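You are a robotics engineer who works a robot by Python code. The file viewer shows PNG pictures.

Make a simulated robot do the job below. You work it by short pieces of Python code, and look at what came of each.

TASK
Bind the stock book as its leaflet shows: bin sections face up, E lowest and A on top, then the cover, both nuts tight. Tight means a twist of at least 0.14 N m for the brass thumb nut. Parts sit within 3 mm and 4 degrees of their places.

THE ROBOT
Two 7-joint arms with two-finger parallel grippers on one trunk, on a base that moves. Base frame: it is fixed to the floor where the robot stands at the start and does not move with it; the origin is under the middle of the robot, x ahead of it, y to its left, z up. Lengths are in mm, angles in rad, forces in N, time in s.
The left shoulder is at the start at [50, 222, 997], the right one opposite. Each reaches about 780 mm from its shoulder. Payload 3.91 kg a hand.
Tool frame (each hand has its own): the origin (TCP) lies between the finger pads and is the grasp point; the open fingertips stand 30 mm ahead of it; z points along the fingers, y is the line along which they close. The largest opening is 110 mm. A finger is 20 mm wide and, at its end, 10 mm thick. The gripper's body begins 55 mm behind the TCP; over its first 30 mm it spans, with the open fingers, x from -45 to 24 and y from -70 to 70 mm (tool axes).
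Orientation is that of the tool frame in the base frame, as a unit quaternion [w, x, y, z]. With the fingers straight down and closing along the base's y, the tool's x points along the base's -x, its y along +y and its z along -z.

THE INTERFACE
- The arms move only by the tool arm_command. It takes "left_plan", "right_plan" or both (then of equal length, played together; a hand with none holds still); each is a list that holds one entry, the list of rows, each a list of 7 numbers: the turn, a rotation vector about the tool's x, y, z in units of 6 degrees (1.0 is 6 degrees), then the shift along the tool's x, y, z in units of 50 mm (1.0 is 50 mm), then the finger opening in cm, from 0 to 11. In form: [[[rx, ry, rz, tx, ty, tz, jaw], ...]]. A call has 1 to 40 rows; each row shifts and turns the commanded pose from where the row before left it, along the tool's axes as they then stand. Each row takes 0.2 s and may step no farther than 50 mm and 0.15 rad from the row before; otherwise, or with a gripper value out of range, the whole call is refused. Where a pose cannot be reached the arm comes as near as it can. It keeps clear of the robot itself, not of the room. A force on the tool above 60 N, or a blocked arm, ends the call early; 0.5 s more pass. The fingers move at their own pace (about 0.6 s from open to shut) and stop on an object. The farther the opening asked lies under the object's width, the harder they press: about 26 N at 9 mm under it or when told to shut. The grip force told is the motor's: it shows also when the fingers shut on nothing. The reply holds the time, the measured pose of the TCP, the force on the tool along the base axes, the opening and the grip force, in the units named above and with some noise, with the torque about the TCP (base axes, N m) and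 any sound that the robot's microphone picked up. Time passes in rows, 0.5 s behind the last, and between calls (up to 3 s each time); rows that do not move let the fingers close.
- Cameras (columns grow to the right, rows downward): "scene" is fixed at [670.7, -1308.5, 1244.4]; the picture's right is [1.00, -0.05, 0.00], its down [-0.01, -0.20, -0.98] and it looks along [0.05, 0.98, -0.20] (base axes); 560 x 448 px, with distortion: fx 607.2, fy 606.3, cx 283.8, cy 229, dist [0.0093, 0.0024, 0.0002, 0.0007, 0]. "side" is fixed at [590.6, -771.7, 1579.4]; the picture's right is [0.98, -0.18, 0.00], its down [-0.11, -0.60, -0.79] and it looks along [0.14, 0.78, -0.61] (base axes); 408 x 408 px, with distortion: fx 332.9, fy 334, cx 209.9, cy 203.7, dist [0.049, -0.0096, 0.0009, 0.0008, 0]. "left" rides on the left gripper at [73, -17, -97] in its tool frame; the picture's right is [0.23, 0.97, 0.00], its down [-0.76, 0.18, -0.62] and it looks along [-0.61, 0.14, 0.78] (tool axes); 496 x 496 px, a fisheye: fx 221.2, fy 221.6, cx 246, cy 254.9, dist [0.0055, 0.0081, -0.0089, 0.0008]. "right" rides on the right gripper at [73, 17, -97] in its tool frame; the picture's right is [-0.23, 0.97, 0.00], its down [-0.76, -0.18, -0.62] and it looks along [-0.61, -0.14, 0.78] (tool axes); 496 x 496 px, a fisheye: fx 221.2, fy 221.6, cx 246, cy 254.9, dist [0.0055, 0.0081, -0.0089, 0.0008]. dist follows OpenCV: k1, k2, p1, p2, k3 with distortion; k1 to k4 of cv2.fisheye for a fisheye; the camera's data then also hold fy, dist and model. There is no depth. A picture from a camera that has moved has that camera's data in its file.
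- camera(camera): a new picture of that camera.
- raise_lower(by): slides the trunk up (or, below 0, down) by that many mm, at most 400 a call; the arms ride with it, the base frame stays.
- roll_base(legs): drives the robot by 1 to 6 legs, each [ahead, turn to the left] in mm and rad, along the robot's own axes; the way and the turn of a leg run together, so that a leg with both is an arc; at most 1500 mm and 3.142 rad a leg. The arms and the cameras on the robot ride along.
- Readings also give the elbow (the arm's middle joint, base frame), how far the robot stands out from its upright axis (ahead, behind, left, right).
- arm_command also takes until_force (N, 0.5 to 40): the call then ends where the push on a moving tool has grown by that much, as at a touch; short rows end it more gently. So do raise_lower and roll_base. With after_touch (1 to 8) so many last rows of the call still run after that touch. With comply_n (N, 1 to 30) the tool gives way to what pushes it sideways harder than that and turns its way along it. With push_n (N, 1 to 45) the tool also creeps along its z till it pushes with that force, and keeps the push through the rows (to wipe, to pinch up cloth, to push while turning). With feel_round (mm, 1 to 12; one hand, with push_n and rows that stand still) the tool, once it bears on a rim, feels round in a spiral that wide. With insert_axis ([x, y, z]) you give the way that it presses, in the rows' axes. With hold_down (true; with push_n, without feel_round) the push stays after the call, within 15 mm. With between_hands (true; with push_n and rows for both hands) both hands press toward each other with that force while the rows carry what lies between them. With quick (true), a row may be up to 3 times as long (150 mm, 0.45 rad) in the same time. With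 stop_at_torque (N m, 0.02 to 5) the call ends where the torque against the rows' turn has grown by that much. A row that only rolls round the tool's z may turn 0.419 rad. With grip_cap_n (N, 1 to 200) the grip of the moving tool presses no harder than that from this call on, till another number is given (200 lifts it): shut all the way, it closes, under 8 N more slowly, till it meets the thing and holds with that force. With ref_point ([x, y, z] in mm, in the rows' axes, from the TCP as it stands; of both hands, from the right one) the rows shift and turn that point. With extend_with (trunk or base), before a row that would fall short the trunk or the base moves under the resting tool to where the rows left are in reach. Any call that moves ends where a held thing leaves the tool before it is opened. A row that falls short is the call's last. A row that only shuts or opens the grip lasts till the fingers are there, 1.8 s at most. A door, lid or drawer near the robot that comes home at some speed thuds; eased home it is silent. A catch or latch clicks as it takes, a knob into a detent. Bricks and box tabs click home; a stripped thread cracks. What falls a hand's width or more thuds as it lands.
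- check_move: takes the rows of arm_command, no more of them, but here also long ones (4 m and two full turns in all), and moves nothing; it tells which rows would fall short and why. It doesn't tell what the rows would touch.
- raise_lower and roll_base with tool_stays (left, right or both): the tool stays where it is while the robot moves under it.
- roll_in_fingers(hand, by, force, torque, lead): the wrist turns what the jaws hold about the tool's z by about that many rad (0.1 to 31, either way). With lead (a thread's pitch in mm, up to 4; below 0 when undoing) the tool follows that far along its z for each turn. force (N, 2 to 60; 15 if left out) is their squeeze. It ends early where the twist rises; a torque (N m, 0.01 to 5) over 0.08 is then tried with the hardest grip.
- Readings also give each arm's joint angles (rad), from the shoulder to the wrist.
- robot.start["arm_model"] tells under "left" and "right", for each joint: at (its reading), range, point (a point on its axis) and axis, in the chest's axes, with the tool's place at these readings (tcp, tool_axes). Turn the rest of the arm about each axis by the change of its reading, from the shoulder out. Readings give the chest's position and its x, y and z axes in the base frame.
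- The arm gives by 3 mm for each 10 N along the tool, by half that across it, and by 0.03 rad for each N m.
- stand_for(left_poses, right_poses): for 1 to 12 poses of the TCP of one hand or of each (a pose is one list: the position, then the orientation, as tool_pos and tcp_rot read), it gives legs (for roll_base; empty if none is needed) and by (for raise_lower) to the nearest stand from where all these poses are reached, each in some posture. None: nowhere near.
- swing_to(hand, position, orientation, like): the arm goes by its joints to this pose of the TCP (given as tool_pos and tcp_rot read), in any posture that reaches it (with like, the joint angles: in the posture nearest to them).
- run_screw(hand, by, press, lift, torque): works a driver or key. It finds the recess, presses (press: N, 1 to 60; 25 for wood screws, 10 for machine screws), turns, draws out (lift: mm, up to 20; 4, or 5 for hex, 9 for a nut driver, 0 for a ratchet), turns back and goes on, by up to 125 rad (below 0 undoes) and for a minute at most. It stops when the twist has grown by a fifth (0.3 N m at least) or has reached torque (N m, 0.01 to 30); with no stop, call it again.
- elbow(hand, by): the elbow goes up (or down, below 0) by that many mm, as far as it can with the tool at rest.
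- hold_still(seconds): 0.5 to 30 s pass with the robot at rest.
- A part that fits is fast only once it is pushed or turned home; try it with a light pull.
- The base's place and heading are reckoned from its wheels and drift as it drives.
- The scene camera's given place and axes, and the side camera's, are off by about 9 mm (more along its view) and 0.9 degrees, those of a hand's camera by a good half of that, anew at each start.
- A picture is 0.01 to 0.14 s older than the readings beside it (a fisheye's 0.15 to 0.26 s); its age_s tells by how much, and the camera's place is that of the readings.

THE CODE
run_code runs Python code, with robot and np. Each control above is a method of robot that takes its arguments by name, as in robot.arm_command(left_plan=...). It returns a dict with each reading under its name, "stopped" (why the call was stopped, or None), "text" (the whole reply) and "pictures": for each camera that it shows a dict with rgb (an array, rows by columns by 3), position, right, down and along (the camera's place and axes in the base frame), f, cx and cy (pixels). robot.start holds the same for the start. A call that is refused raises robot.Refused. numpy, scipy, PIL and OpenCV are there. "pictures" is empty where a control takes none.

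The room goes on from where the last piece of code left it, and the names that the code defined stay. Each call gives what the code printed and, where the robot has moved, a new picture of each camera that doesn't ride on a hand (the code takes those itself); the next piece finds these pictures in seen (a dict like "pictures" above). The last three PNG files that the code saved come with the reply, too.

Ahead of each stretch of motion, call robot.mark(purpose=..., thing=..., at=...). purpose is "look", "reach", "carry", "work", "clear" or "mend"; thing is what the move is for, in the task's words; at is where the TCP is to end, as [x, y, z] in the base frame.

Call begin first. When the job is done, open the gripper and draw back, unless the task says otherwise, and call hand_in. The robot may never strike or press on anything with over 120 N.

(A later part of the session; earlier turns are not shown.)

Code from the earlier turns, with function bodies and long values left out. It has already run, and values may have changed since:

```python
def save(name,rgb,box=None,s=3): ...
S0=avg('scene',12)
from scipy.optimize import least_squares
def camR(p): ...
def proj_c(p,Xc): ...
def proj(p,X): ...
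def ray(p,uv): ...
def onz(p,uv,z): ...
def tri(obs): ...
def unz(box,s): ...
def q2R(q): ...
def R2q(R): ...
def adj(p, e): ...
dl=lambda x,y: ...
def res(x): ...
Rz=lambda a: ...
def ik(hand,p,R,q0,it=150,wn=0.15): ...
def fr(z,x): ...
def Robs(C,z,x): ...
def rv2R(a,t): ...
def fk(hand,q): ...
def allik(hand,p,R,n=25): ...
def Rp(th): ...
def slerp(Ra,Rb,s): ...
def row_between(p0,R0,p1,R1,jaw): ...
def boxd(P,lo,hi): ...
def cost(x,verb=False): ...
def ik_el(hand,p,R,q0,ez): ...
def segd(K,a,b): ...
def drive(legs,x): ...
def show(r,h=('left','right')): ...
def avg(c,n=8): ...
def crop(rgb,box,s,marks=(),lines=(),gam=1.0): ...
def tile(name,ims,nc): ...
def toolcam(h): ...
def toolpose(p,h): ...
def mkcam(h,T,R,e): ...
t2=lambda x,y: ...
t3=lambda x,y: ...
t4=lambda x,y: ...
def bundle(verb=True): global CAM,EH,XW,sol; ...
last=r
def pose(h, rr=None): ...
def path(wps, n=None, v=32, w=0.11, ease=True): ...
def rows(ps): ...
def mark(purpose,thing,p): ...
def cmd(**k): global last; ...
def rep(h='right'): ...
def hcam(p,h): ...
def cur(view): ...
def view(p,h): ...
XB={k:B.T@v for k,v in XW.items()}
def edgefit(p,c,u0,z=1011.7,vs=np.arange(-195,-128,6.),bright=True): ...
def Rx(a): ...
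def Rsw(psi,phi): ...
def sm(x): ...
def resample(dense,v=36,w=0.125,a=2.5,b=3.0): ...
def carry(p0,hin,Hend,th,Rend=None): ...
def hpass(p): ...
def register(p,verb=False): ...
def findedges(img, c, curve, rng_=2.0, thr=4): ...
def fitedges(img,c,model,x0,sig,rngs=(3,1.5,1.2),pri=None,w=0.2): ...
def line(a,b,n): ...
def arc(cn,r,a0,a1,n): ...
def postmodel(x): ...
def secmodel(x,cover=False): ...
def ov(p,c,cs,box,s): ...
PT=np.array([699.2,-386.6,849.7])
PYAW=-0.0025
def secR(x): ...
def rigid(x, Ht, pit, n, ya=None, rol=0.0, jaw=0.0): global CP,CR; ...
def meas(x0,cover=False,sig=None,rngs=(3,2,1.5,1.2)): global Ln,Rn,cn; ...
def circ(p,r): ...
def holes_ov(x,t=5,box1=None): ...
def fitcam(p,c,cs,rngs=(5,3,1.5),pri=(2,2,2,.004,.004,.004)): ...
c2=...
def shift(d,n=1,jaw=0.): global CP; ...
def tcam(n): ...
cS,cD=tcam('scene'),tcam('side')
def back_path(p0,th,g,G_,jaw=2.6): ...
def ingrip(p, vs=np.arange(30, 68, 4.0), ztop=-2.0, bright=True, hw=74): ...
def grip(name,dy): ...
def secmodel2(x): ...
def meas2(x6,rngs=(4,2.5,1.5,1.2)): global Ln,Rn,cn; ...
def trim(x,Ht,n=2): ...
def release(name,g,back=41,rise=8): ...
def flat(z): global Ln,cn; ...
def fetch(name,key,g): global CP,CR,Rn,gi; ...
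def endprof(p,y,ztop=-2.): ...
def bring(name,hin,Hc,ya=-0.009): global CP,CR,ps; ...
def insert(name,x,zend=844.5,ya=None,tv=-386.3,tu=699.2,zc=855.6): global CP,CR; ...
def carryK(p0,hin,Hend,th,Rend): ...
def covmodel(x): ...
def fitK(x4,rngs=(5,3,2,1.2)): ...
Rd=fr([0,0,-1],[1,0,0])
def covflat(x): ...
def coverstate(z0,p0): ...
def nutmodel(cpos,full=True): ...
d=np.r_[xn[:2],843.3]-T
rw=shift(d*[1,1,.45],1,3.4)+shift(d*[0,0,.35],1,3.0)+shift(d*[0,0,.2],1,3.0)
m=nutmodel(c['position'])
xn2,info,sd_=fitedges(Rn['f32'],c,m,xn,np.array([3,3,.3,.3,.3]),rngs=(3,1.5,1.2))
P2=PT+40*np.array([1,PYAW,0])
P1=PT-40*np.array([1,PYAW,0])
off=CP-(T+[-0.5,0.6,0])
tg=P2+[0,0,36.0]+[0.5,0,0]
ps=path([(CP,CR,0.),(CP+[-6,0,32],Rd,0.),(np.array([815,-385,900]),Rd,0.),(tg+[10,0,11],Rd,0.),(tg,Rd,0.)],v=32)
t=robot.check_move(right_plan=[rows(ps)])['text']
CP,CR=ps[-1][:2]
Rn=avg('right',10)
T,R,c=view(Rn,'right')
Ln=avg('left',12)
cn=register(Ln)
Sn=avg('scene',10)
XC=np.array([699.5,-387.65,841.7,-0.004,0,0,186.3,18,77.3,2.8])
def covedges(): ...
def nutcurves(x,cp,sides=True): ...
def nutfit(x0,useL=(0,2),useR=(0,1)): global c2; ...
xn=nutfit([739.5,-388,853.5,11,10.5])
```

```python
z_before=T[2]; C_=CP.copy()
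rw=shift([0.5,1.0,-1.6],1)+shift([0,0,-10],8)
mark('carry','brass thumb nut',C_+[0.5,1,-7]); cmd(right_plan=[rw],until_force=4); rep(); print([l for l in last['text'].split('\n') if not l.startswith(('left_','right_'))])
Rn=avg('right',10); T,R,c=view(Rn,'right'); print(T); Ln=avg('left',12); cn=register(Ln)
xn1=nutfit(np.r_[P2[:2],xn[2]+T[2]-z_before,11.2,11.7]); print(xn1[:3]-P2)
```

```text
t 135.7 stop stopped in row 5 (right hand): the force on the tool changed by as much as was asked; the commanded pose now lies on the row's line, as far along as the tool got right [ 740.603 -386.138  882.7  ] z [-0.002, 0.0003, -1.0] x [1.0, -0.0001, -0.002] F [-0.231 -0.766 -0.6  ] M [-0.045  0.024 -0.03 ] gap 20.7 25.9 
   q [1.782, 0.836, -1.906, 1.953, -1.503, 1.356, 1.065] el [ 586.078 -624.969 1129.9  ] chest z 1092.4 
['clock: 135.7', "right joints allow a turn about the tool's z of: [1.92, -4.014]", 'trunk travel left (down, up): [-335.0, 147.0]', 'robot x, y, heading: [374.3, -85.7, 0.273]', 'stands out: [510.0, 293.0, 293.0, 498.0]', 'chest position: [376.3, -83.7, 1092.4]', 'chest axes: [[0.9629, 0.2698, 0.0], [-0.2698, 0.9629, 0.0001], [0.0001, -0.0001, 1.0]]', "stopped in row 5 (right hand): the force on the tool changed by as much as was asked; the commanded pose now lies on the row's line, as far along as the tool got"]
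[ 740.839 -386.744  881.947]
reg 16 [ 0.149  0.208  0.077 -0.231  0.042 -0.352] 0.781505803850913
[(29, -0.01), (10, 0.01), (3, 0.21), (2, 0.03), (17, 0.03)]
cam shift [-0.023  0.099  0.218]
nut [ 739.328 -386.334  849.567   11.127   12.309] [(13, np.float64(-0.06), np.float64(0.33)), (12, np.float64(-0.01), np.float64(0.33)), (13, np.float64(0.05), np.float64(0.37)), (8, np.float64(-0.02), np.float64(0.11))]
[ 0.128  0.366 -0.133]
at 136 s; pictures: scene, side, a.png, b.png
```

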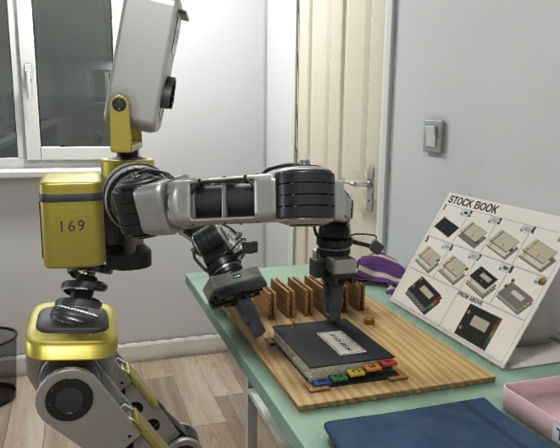

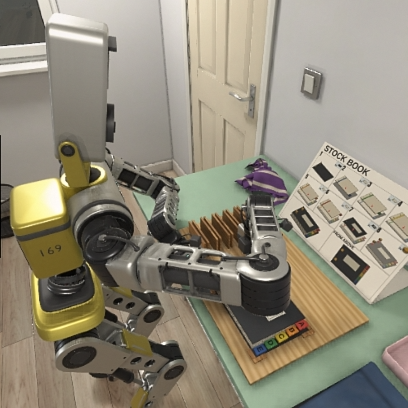

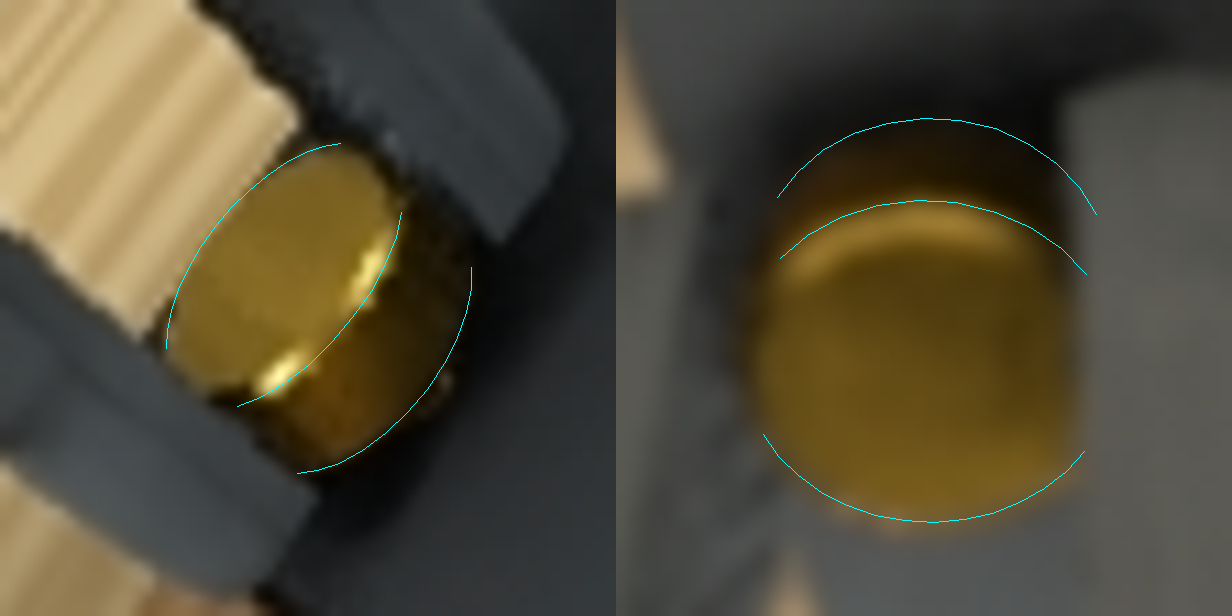

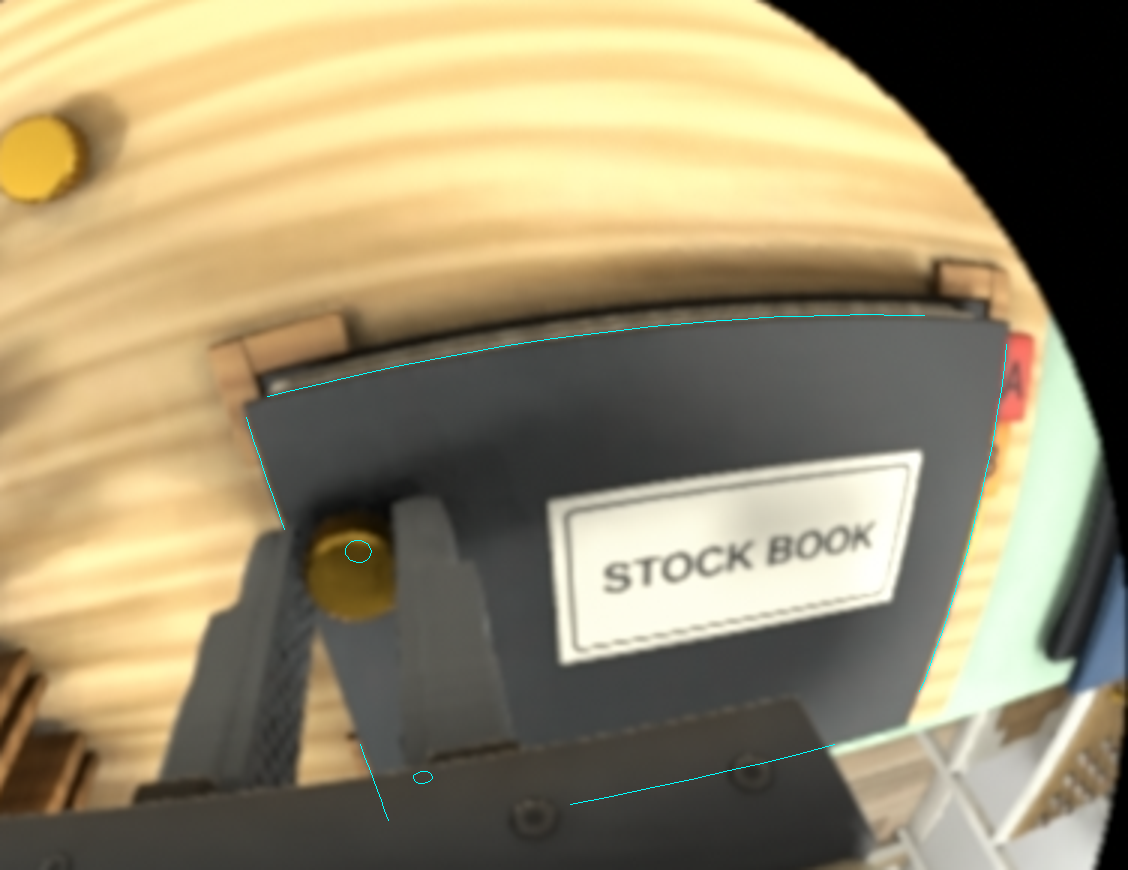

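```python
def turnrows(a,n,jaw=0.,dz=0.): return [[0.,0.,float(a/n/np.radians(6)),0.,0.,float(dz/n/50),float(jaw)]]*n
def extra(): print([l for l in last['text'].split('\n') if not l.startswith(('left_','right_','chest','stands','robot x','trunk','clock'))])
mark('work','brass thumb nut',T)
cmd(right_plan=[turnrows(0,2)+turnrows(1.7,7)+turnrows(0,2)],push_n=4,stop_at_torque=0.12); rep(); extra()
Rn=avg('right',6); T,R,c=view(Rn,'right'); print(T); Ln=avg('left',8); cn=register(Ln); Sn=avg('scene',10)
tile('a.png',[crop(Rn['rgb'],(190,175,290,275),7),crop(Ln['rgb'],(35,110,115,190),8.75,gam=.7),crop(Sn['rgb'],(310,300,354,344),16)],2)
```

```text
t 138.0 stop None right [ 739.201 -388.013  877.6  ] z [-0.0034, -0.0022, -1.0] x [-0.1328, -0.9911, 0.0026] F [-3.829 -4.38   2.4  ] M [-0.094  0.07   0.02 ] gap 20.5 25.9 
   q [1.749, 0.845, -1.878, 1.955, -1.524, 1.368, 2.77] el [ 586.232 -624.807 1126.   ] chest z 1092.4 
["right joints allow a turn about the tool's z of: [0.175, -5.76]"]
[ 739.45  -388.048  877.167]
reg 15 [ 1.151  0.235 -0.531 -0.172 -1.065 -0.323] 1.2129755524049919
at 138 s; pictures: scene, side, a.png
```

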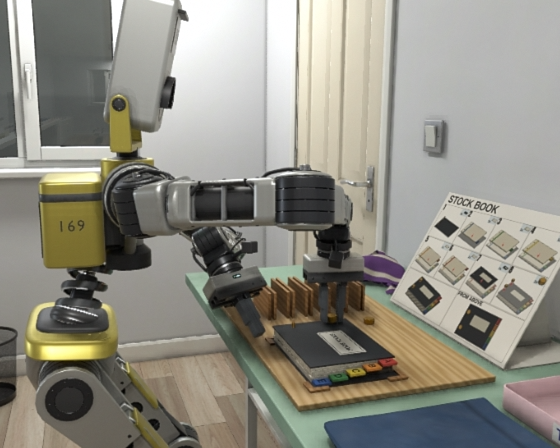

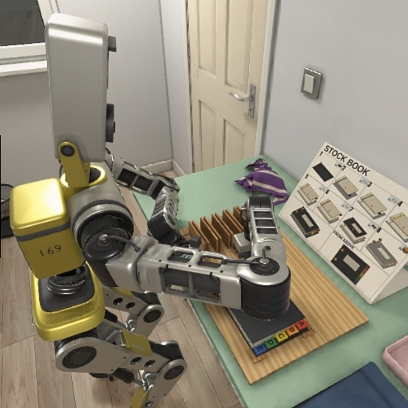

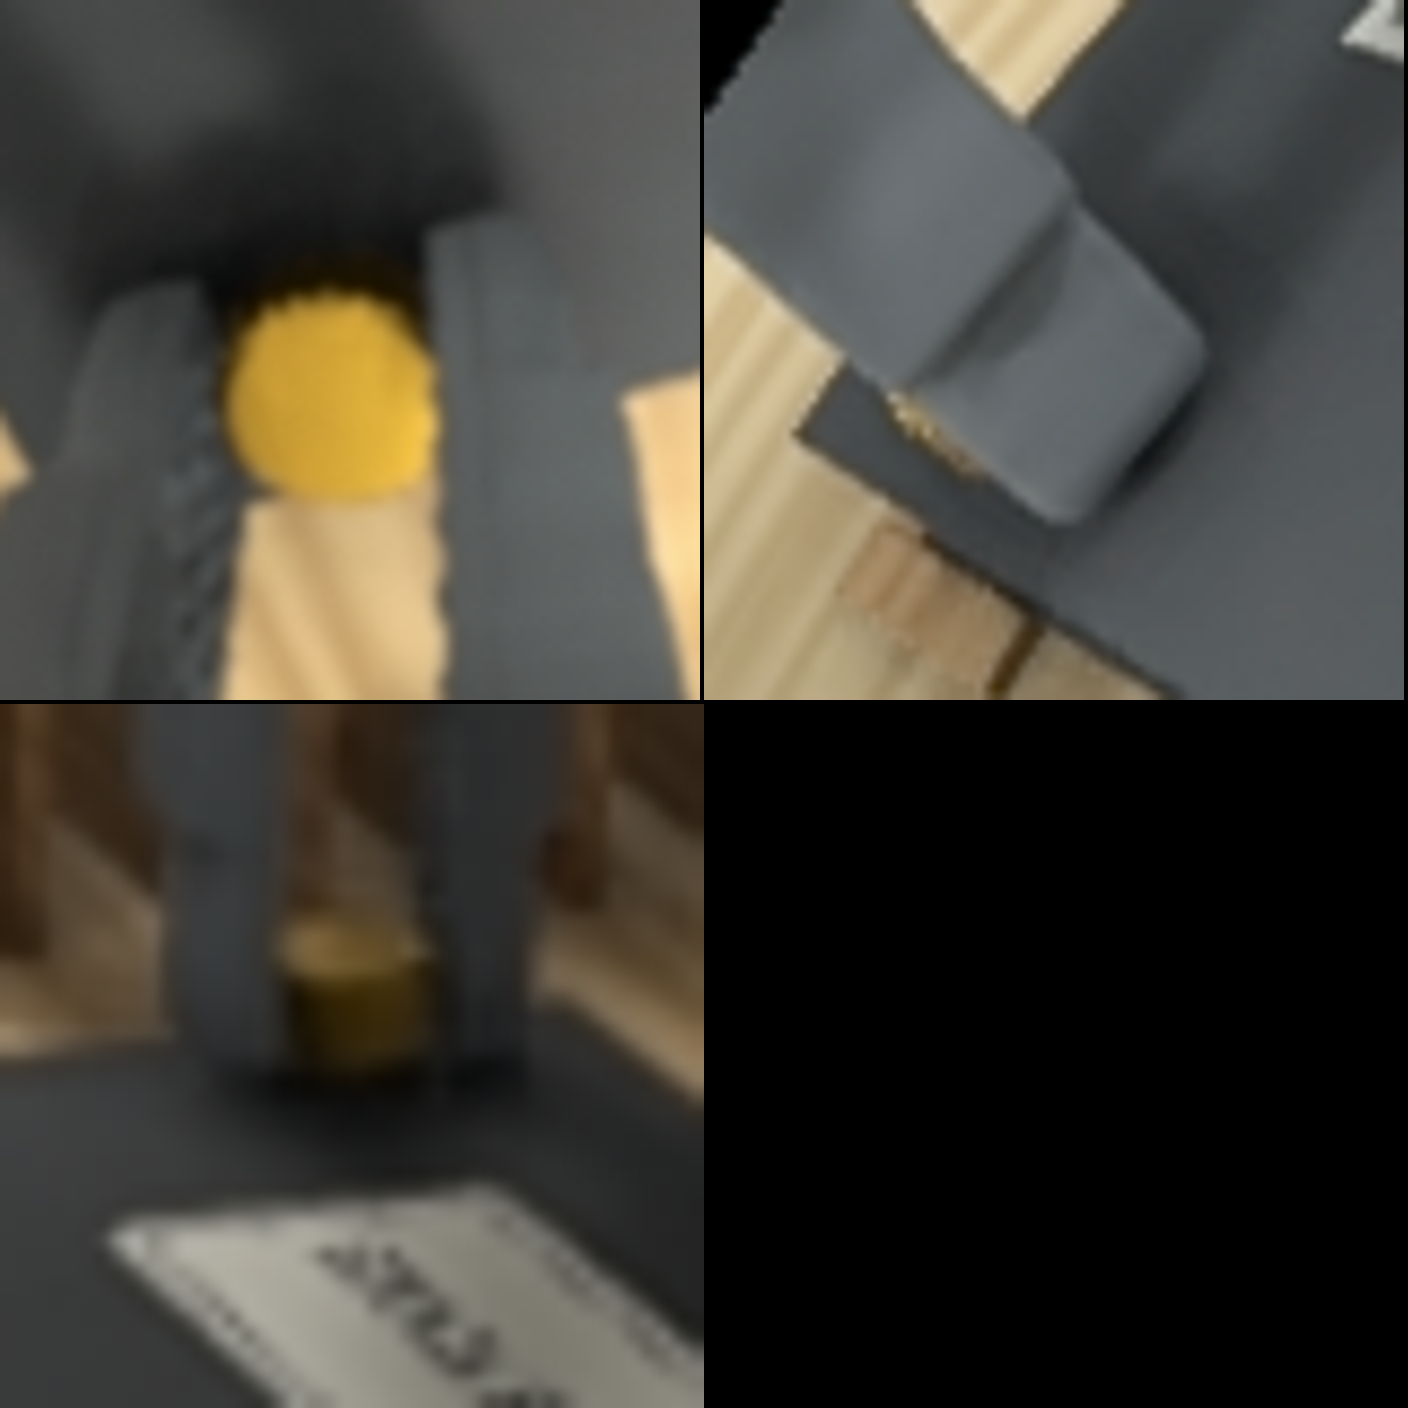

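```python
CP,CR=T,R
cmd(right_plan=[shift([-0.7,-0.5,0.4],1,0.)]); rep()
last=robot.roll_in_fingers(hand='right',by=7,force=15,torque=0.21,lead=1.0); rep(); extra()
def look():
    global Rn,Ln,Sn,T,R,c,cn
    Rn=avg('right',6); T,R,c=view(Rn,'right'); print(T); Ln=avg('left',8); cn=register(Ln); Sn=avg('scene',10)
    tile('c.png',[crop(Rn['rgb'],(190,175,290,275),7),crop(Ln['rgb'],(35,110,115,190),8.75,gam=.7),crop(Sn['rgb'],(310,300,354,344),16),crop(Ln['rgb'],(0,0,350,350),2)],2)
look()
```

```text
t 138.4 stop None right [ 739.201 -388.013  877.6  ] z [-0.0011, 0.0017, -1.0] x [-0.1328, -0.9911, -0.0015] F [-0.686 -3.658  3.5  ] M [-0.118  0.025  0.02 ] gap 20.5 26.4 
   q [1.747, 0.846, -1.876, 1.958, -1.525, 1.367, 2.772] el [ 587.669 -624.196 1127.2  ] chest z 1092.4 
t 169.6 stop None right [ 739.033 -385.456  877.   ] z [0.0078, 0.0017, -1.0] x [0.7565, 0.654, 0.007] F [-0.029 -0.096  0.   ] M [0.022 0.004 0.01 ] gap 32.3 0.0 
   q [1.347, 0.866, -1.398, 1.967, -1.709, 1.621, 0.351] el [ 580.507 -628.197 1053.5  ] chest z 1095.8 
['fingers rolled: 6.999', 'strokes: 4']
[ 739.041 -385.936  877.378]
reg 15 [ 0.23   0.569 -0.002  0.06   0.119 -0.56 ] 1.1051588697337396
at 170 s; pictures: scene, side, c.png
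```

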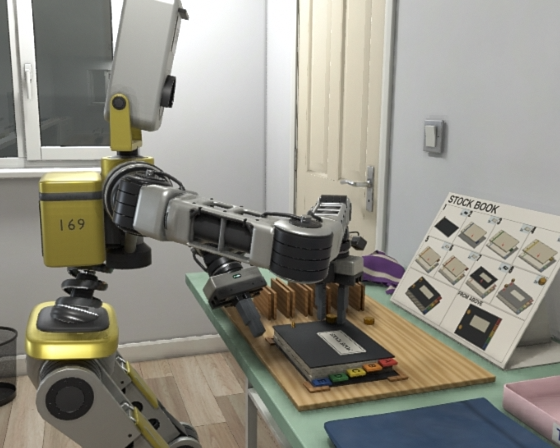

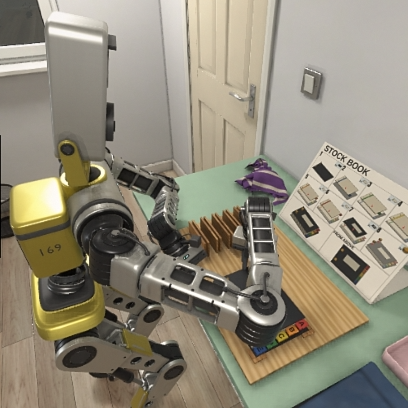

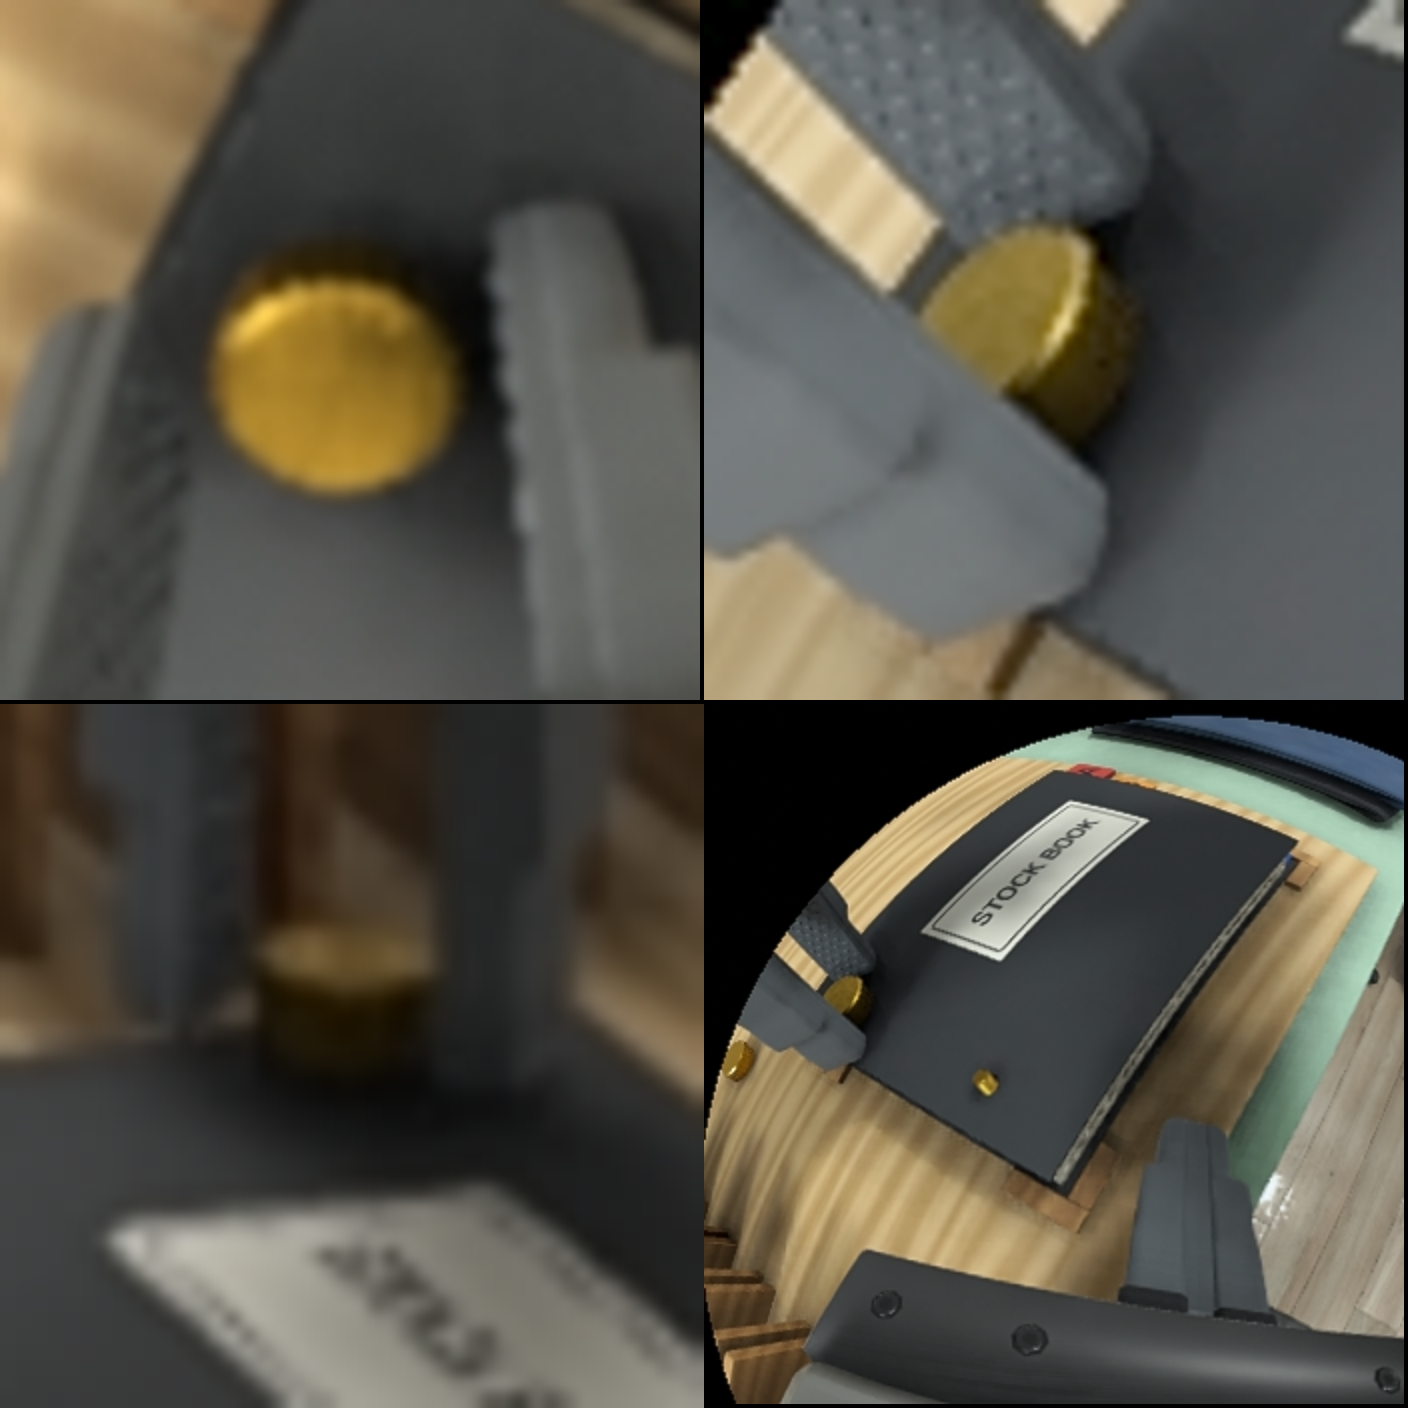

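```python
def nutz(Pp,z0,cam=None,p=None,a0=-0.3,a1=1.1):
    cam=cam or cn; p=p or Ln; g=(255*(p['f32']/255)**0.7).astype(np.float32); d=Pp[:2]-cam['position'][:2]; a=np.arctan2(d[1],d[0])
    m=lambda x:[arc([Pp[0],Pp[1],x[0]+12-.7],10.65,a-1.1,a-a0,12)]
    x,info,sd_=fitedges(g,cam,m,[z0],np.array([5.]),rngs=(2.5,1.5,1)); print('nut bottom z',x,info)
    uv=proj(cam,np.r_[Pp[:2],x[0]+6])[0].astype(int)
    return ov(p,cam,m(x)+nutcurves([Pp[0],Pp[1],x[0],11.15,12],cam['position'])[1:]+[circ(np.r_[Pp[:2],841.7],11)],(uv[0]-25,uv[1]-25,uv[0]+25,uv[1]+25),14)
nutz(P2,844).save('a.png')
```

```text
nut bottom z [844.441] [(10, 0.14, 0.36)]
at 170 s; pictures: a.png
```

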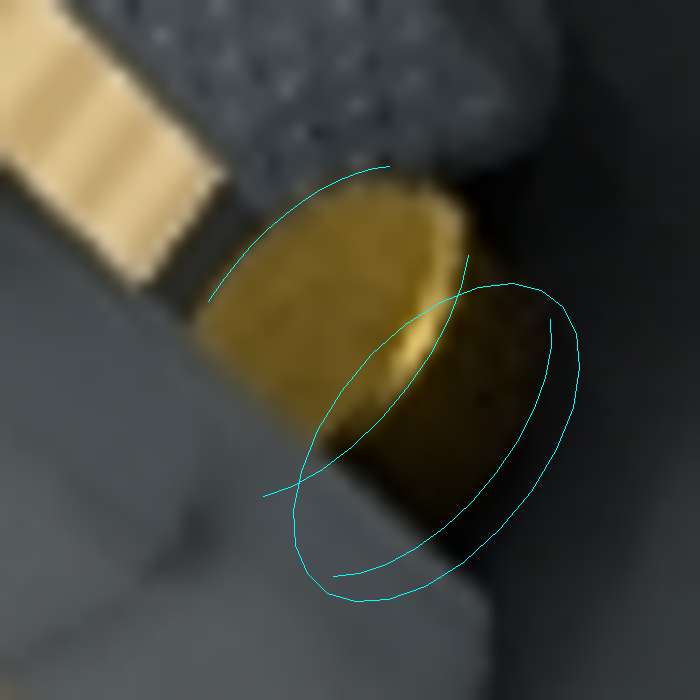

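```python
mark('work','brass thumb nut',T+[0,0,-2])
last=robot.roll_in_fingers(hand='right',by=19,force=15,torque=0.21,lead=1.0); rep(); extra()
look(); nutz(P2,842).save('a.png')
```

```text
t 229.9 stop the twist at the wrist rose to the torque asked for right [ 738.007 -386.086  873.5  ] z [0.015, 0.0098, -0.9998] x [0.8661, 0.4995, 0.0179] F [ 0.04   0.824 -0.1  ] M [ 0.003  0.01  -0.01 ] gap 33.7 0.1 
   q [1.115, 0.824, -1.122, 1.97, -1.822, 1.763, 0.506] el [ 574.238 -620.245 1011.6  ] chest z 1095.8 
['fingers rolled: 16.668', 'strokes: 8', 'stopped: the twist at the wrist rose to the torque asked for']
[ 738.405 -386.46   873.199]
reg 13 [ 0.359  0.254  0.074  0.15   0.026 -0.212] 0.3921501728346451
nut bottom z [841.586] [(12, 0.03, 0.29)]
at 230 s; pictures: scene, side, c.png, a.png
```

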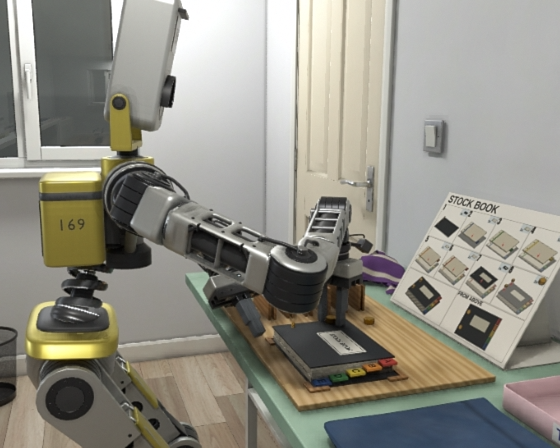

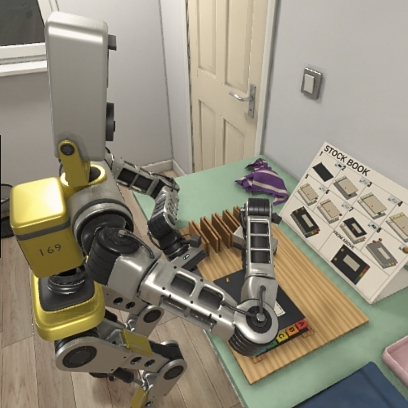

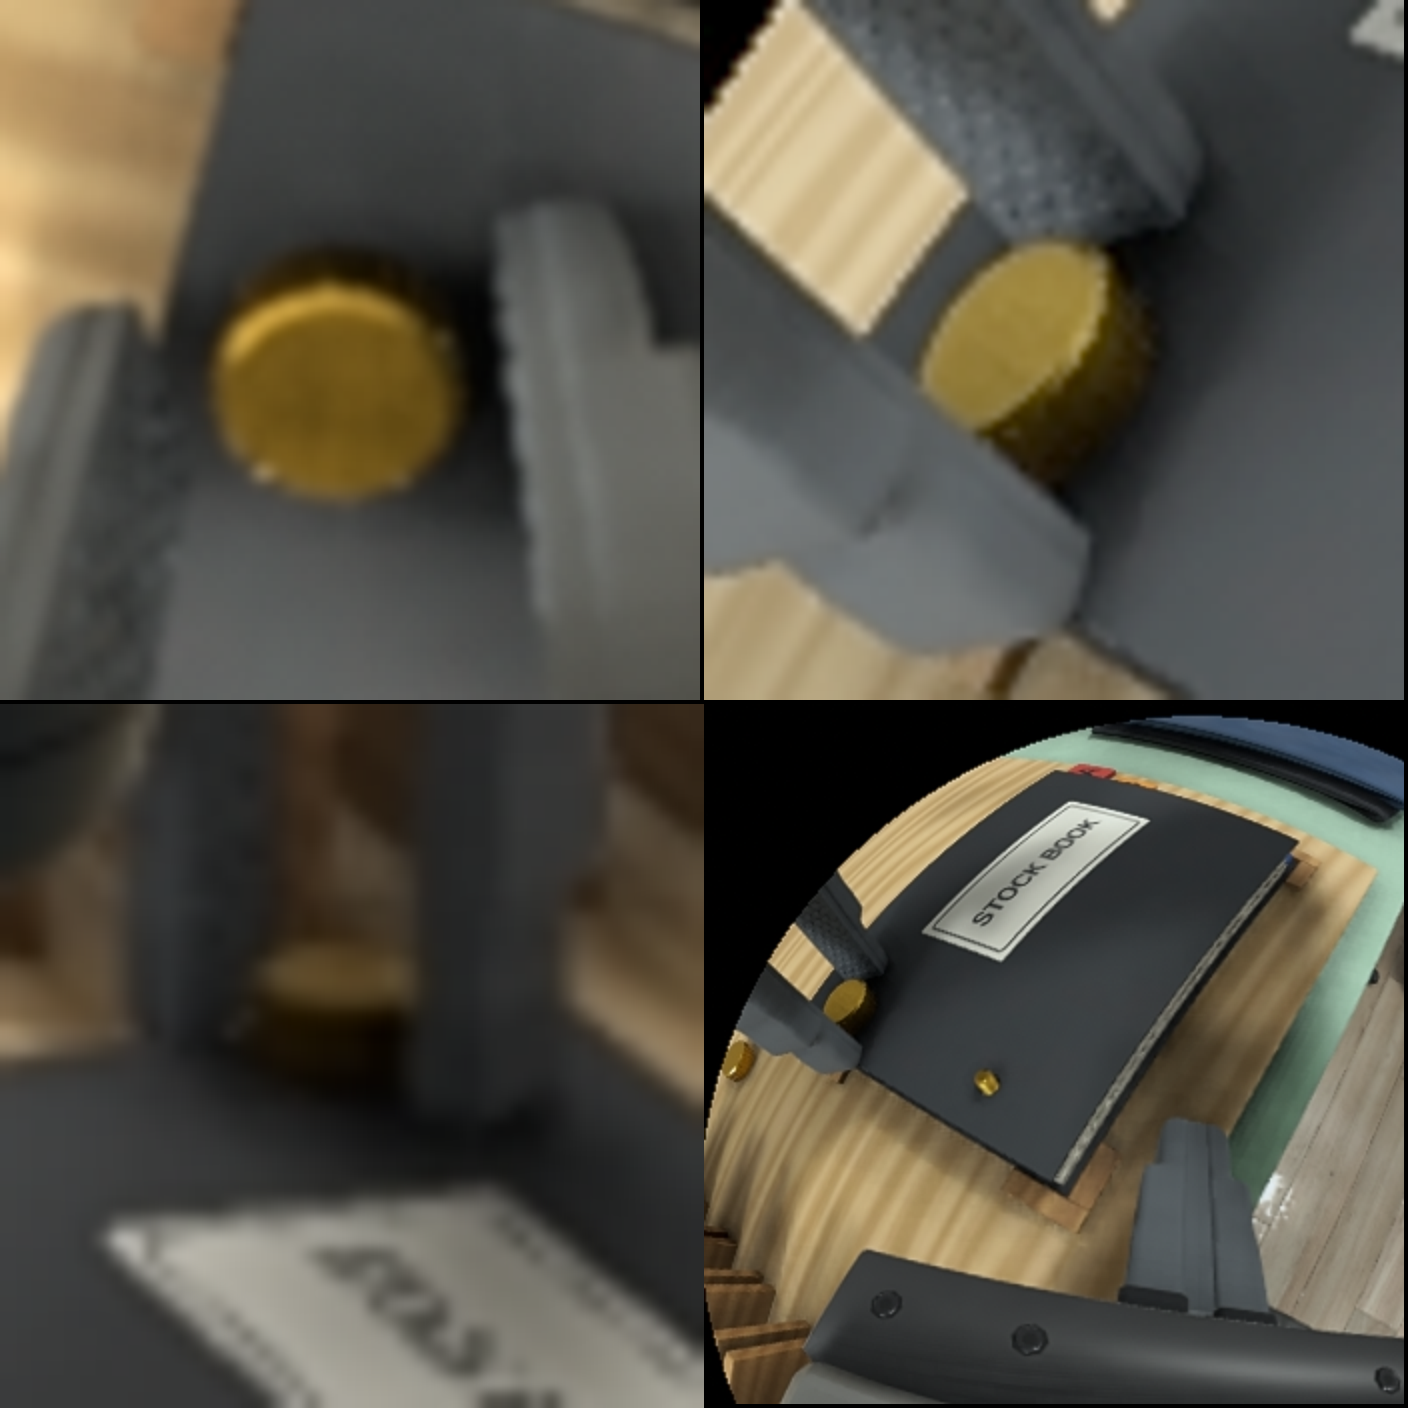

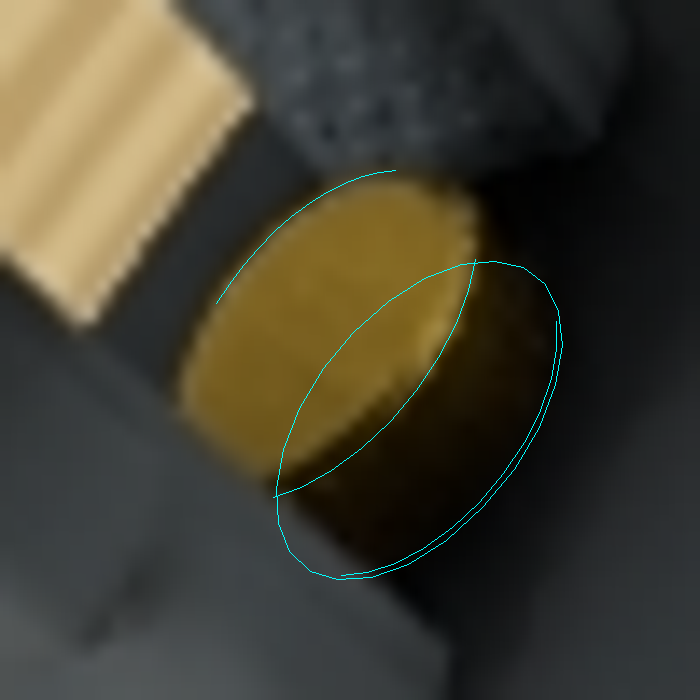

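```python
CP,CR=T,R
N1=np.array([850.8,-336.0])
ps=path([(CP,CR,3.3),(CP+[3,1,26],slerp(CR,Rd,0.1),3.4),(np.array([795,-362,906]),slerp(CR,Rd,0.65),3.6),(np.r_[N1+[-6,-3],890],Rd,3.6),(np.r_[N1,858],Rd,3.6)],v=30)
pl_,Rl_=pose('left')
pl=path([(pl_,Rl_,0.),(np.array([565,-280,905.]),Rl_,0.)],n=len(ps)-1)
t=robot.check_move(left_plan=[rows(pl)],right_plan=[rows(ps)])['text']; print(len(ps),t); assert t.startswith('every')
mark('reach','brass thumb nut',np.r_[N1,843.5]); cmd(left_plan=[rows(pl)],right_plan=[rows(ps)]); rep(); rep('left'); CP,CR=ps[-1][:2]
Rn=avg('right',8); T,R,c=view(Rn,'right'); print(T,R)
m=nutmodel(c['position']); xn,info,sd_=fitedges(Rn['f32'],c,m,[N1[0],N1[1],811.5,11,11.8],np.array([3,3,.3,.2,.2]),rngs=(4,2,1.5,1.2)); print(xn,info)
ov(Rn,c,m(xn),(190,175,290,275),8).save('a.png')
L5=avg('left',12); T5,R5,c5=view(L5,'left')
ov(L5,c5,covedges()+[circ(P1,2.9),circ(P2+[0,0,4],11)],(60,30,400,260),4).save('b.png')
```

```text
10 every row is in reach
t 232.2 stop None right [ 850.17  -336.696  857.9  ] z [-0.004, 0.0006, -1.0] x [1.0, 0.0059, -0.004] F [0.594 0.238 0.4  ] M [-0.015 -0.016  0.01 ] gap 35.8 0.0 
   q [1.278, 0.469, -1.246, 1.375, -1.864, 1.7, 0.819] el [ 643.428 -535.006 1015.7  ] chest z 1089.5 
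t 232.2 stop None left [ 565.603 -280.029  905.2  ] z [0.2814, -0.6567, -0.6997] x [0.1823, -0.6793, 0.7109] F [1.226 0.256 0.   ] M [ 0.    0.   -0.05] gap 0.0 20.6 
   q [0.958, 0.239, -1.431, 2.47, -2.606, 1.491, 0.731] el [633.67   76.202 924.2  ] chest z 1089.5 
[ 850.565 -336.204  858.019] [[ 1.     0.005 -0.002]
 [ 0.005 -1.     0.   ]
 [-0.002 -0.    -1.   ]]
[ 849.471 -338.392  811.476   10.74    11.71 ] [(3, 0.04, 0.06), (4, -0.05, 0.67), (6, 0.26, 0.55)]
at 232 s; pictures: scene, side, a.png, b.png
```

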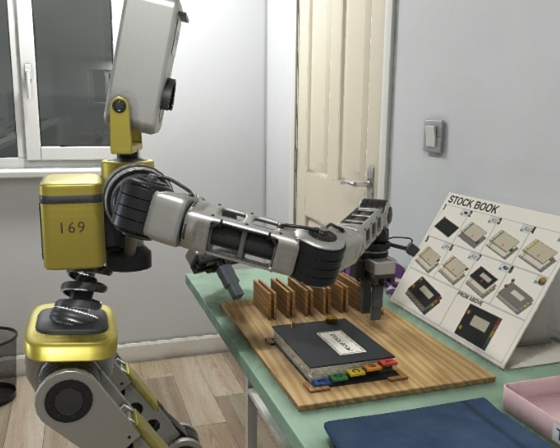

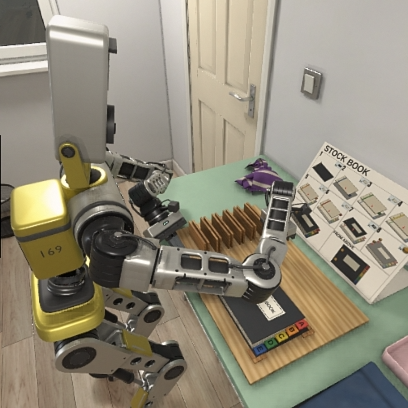

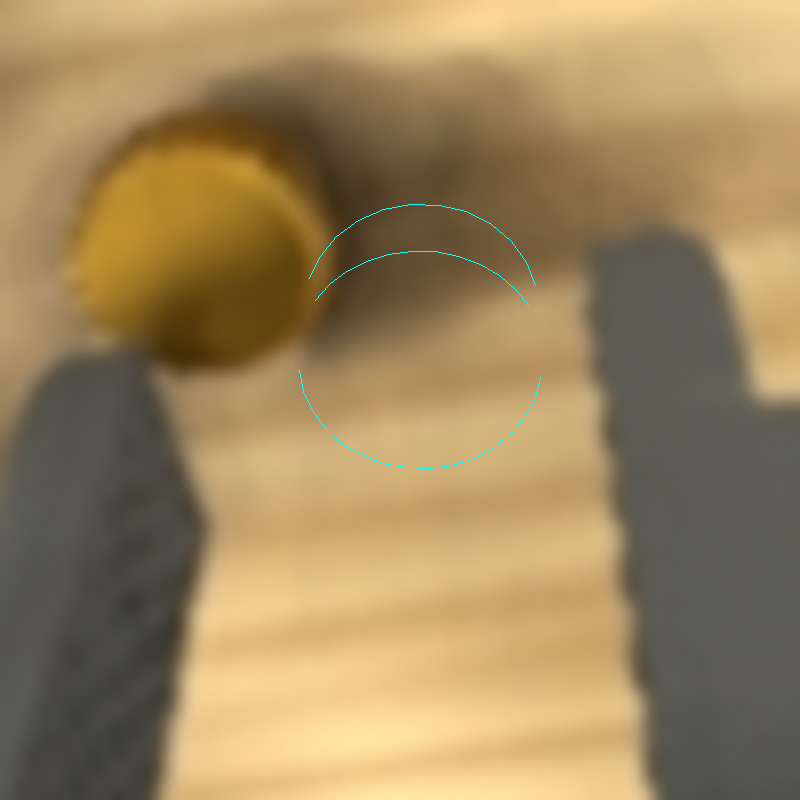

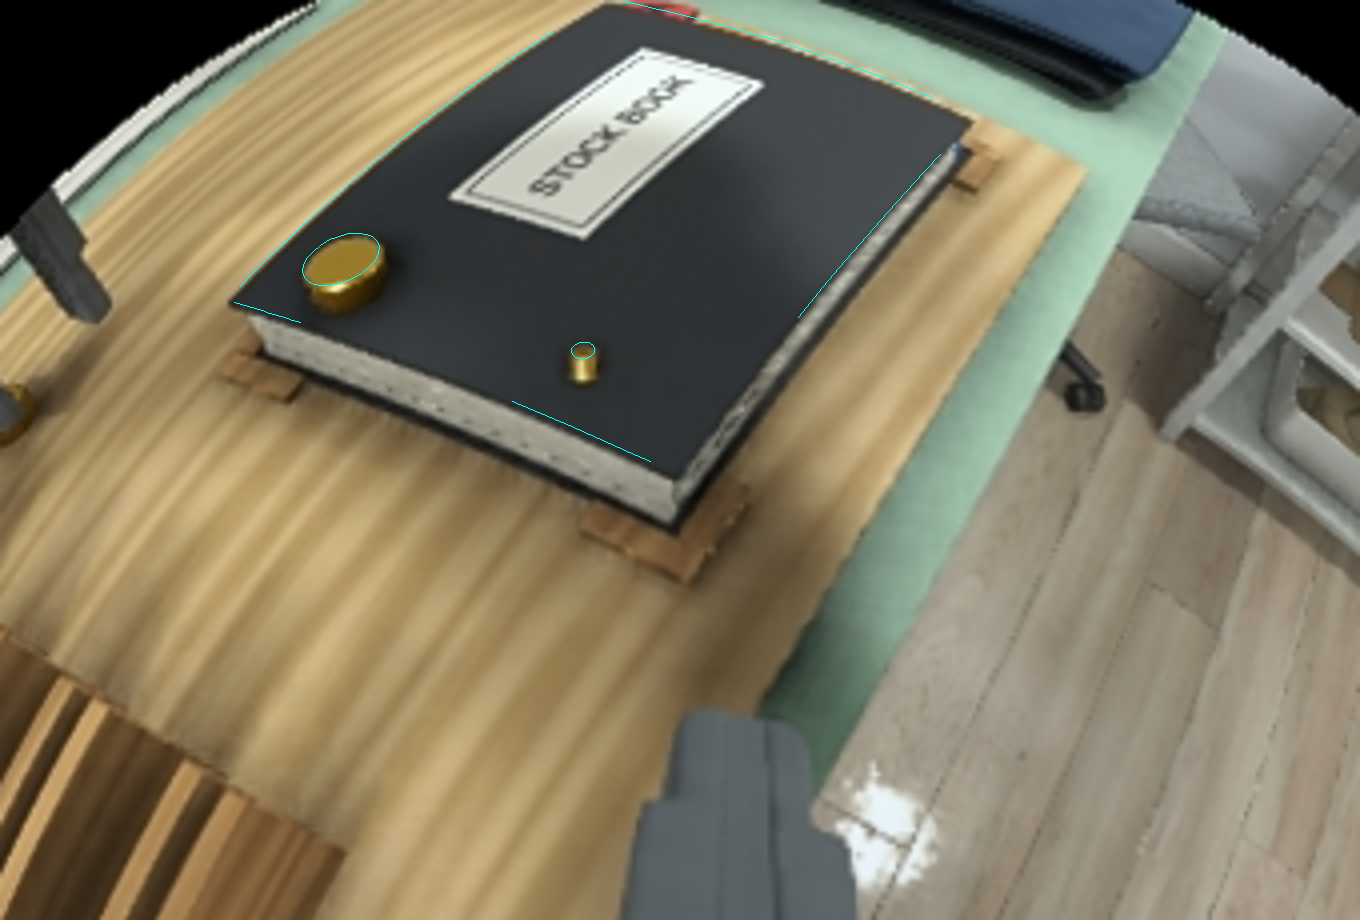

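```python
zr=unz((190,175),8)
print('right',onz(c,zr(195,258),822.8))
print('left',onz(c5,np.array([62.,133]),818), proj(c5,[[848.4,-334.6,818]]),proj(c5,[T+R@[-10,18,30],T+R@[-10,-18,30]]))
Sn=avg('scene',10); Dn=avg('side',10)
mk=[[848.4,-334.6,818],T+R@[-10,18,30],T+R@[10,28,30],T+R@[-10,-18,30]]
tile('a.png',[crop(Sn['rgb'],(345,290,405,340),11,proj(cS,mk)),crop(Dn['rgb'],(250,225,300,267),13,proj(cD,mk)),crop(L5['rgb'],(20,80,120,163),6.6,proj(c5,mk)),crop(S0['rgb'],(345,290,405,340),11,proj(cS,mk))],2)
crop(Rn['rgb'],(0,0,496,330),2.6,proj(c,np.array(list(XB.values())))).save('b.png')
```

```text
right [ 864.045 -322.621  822.8  ]
left [ 864.077 -317.15   818.   ] [[ 75.018 125.336]] [[ 83.749 111.332]
 [ 66.824 132.06 ]]
at 232 s; pictures: a.png, b.png
```

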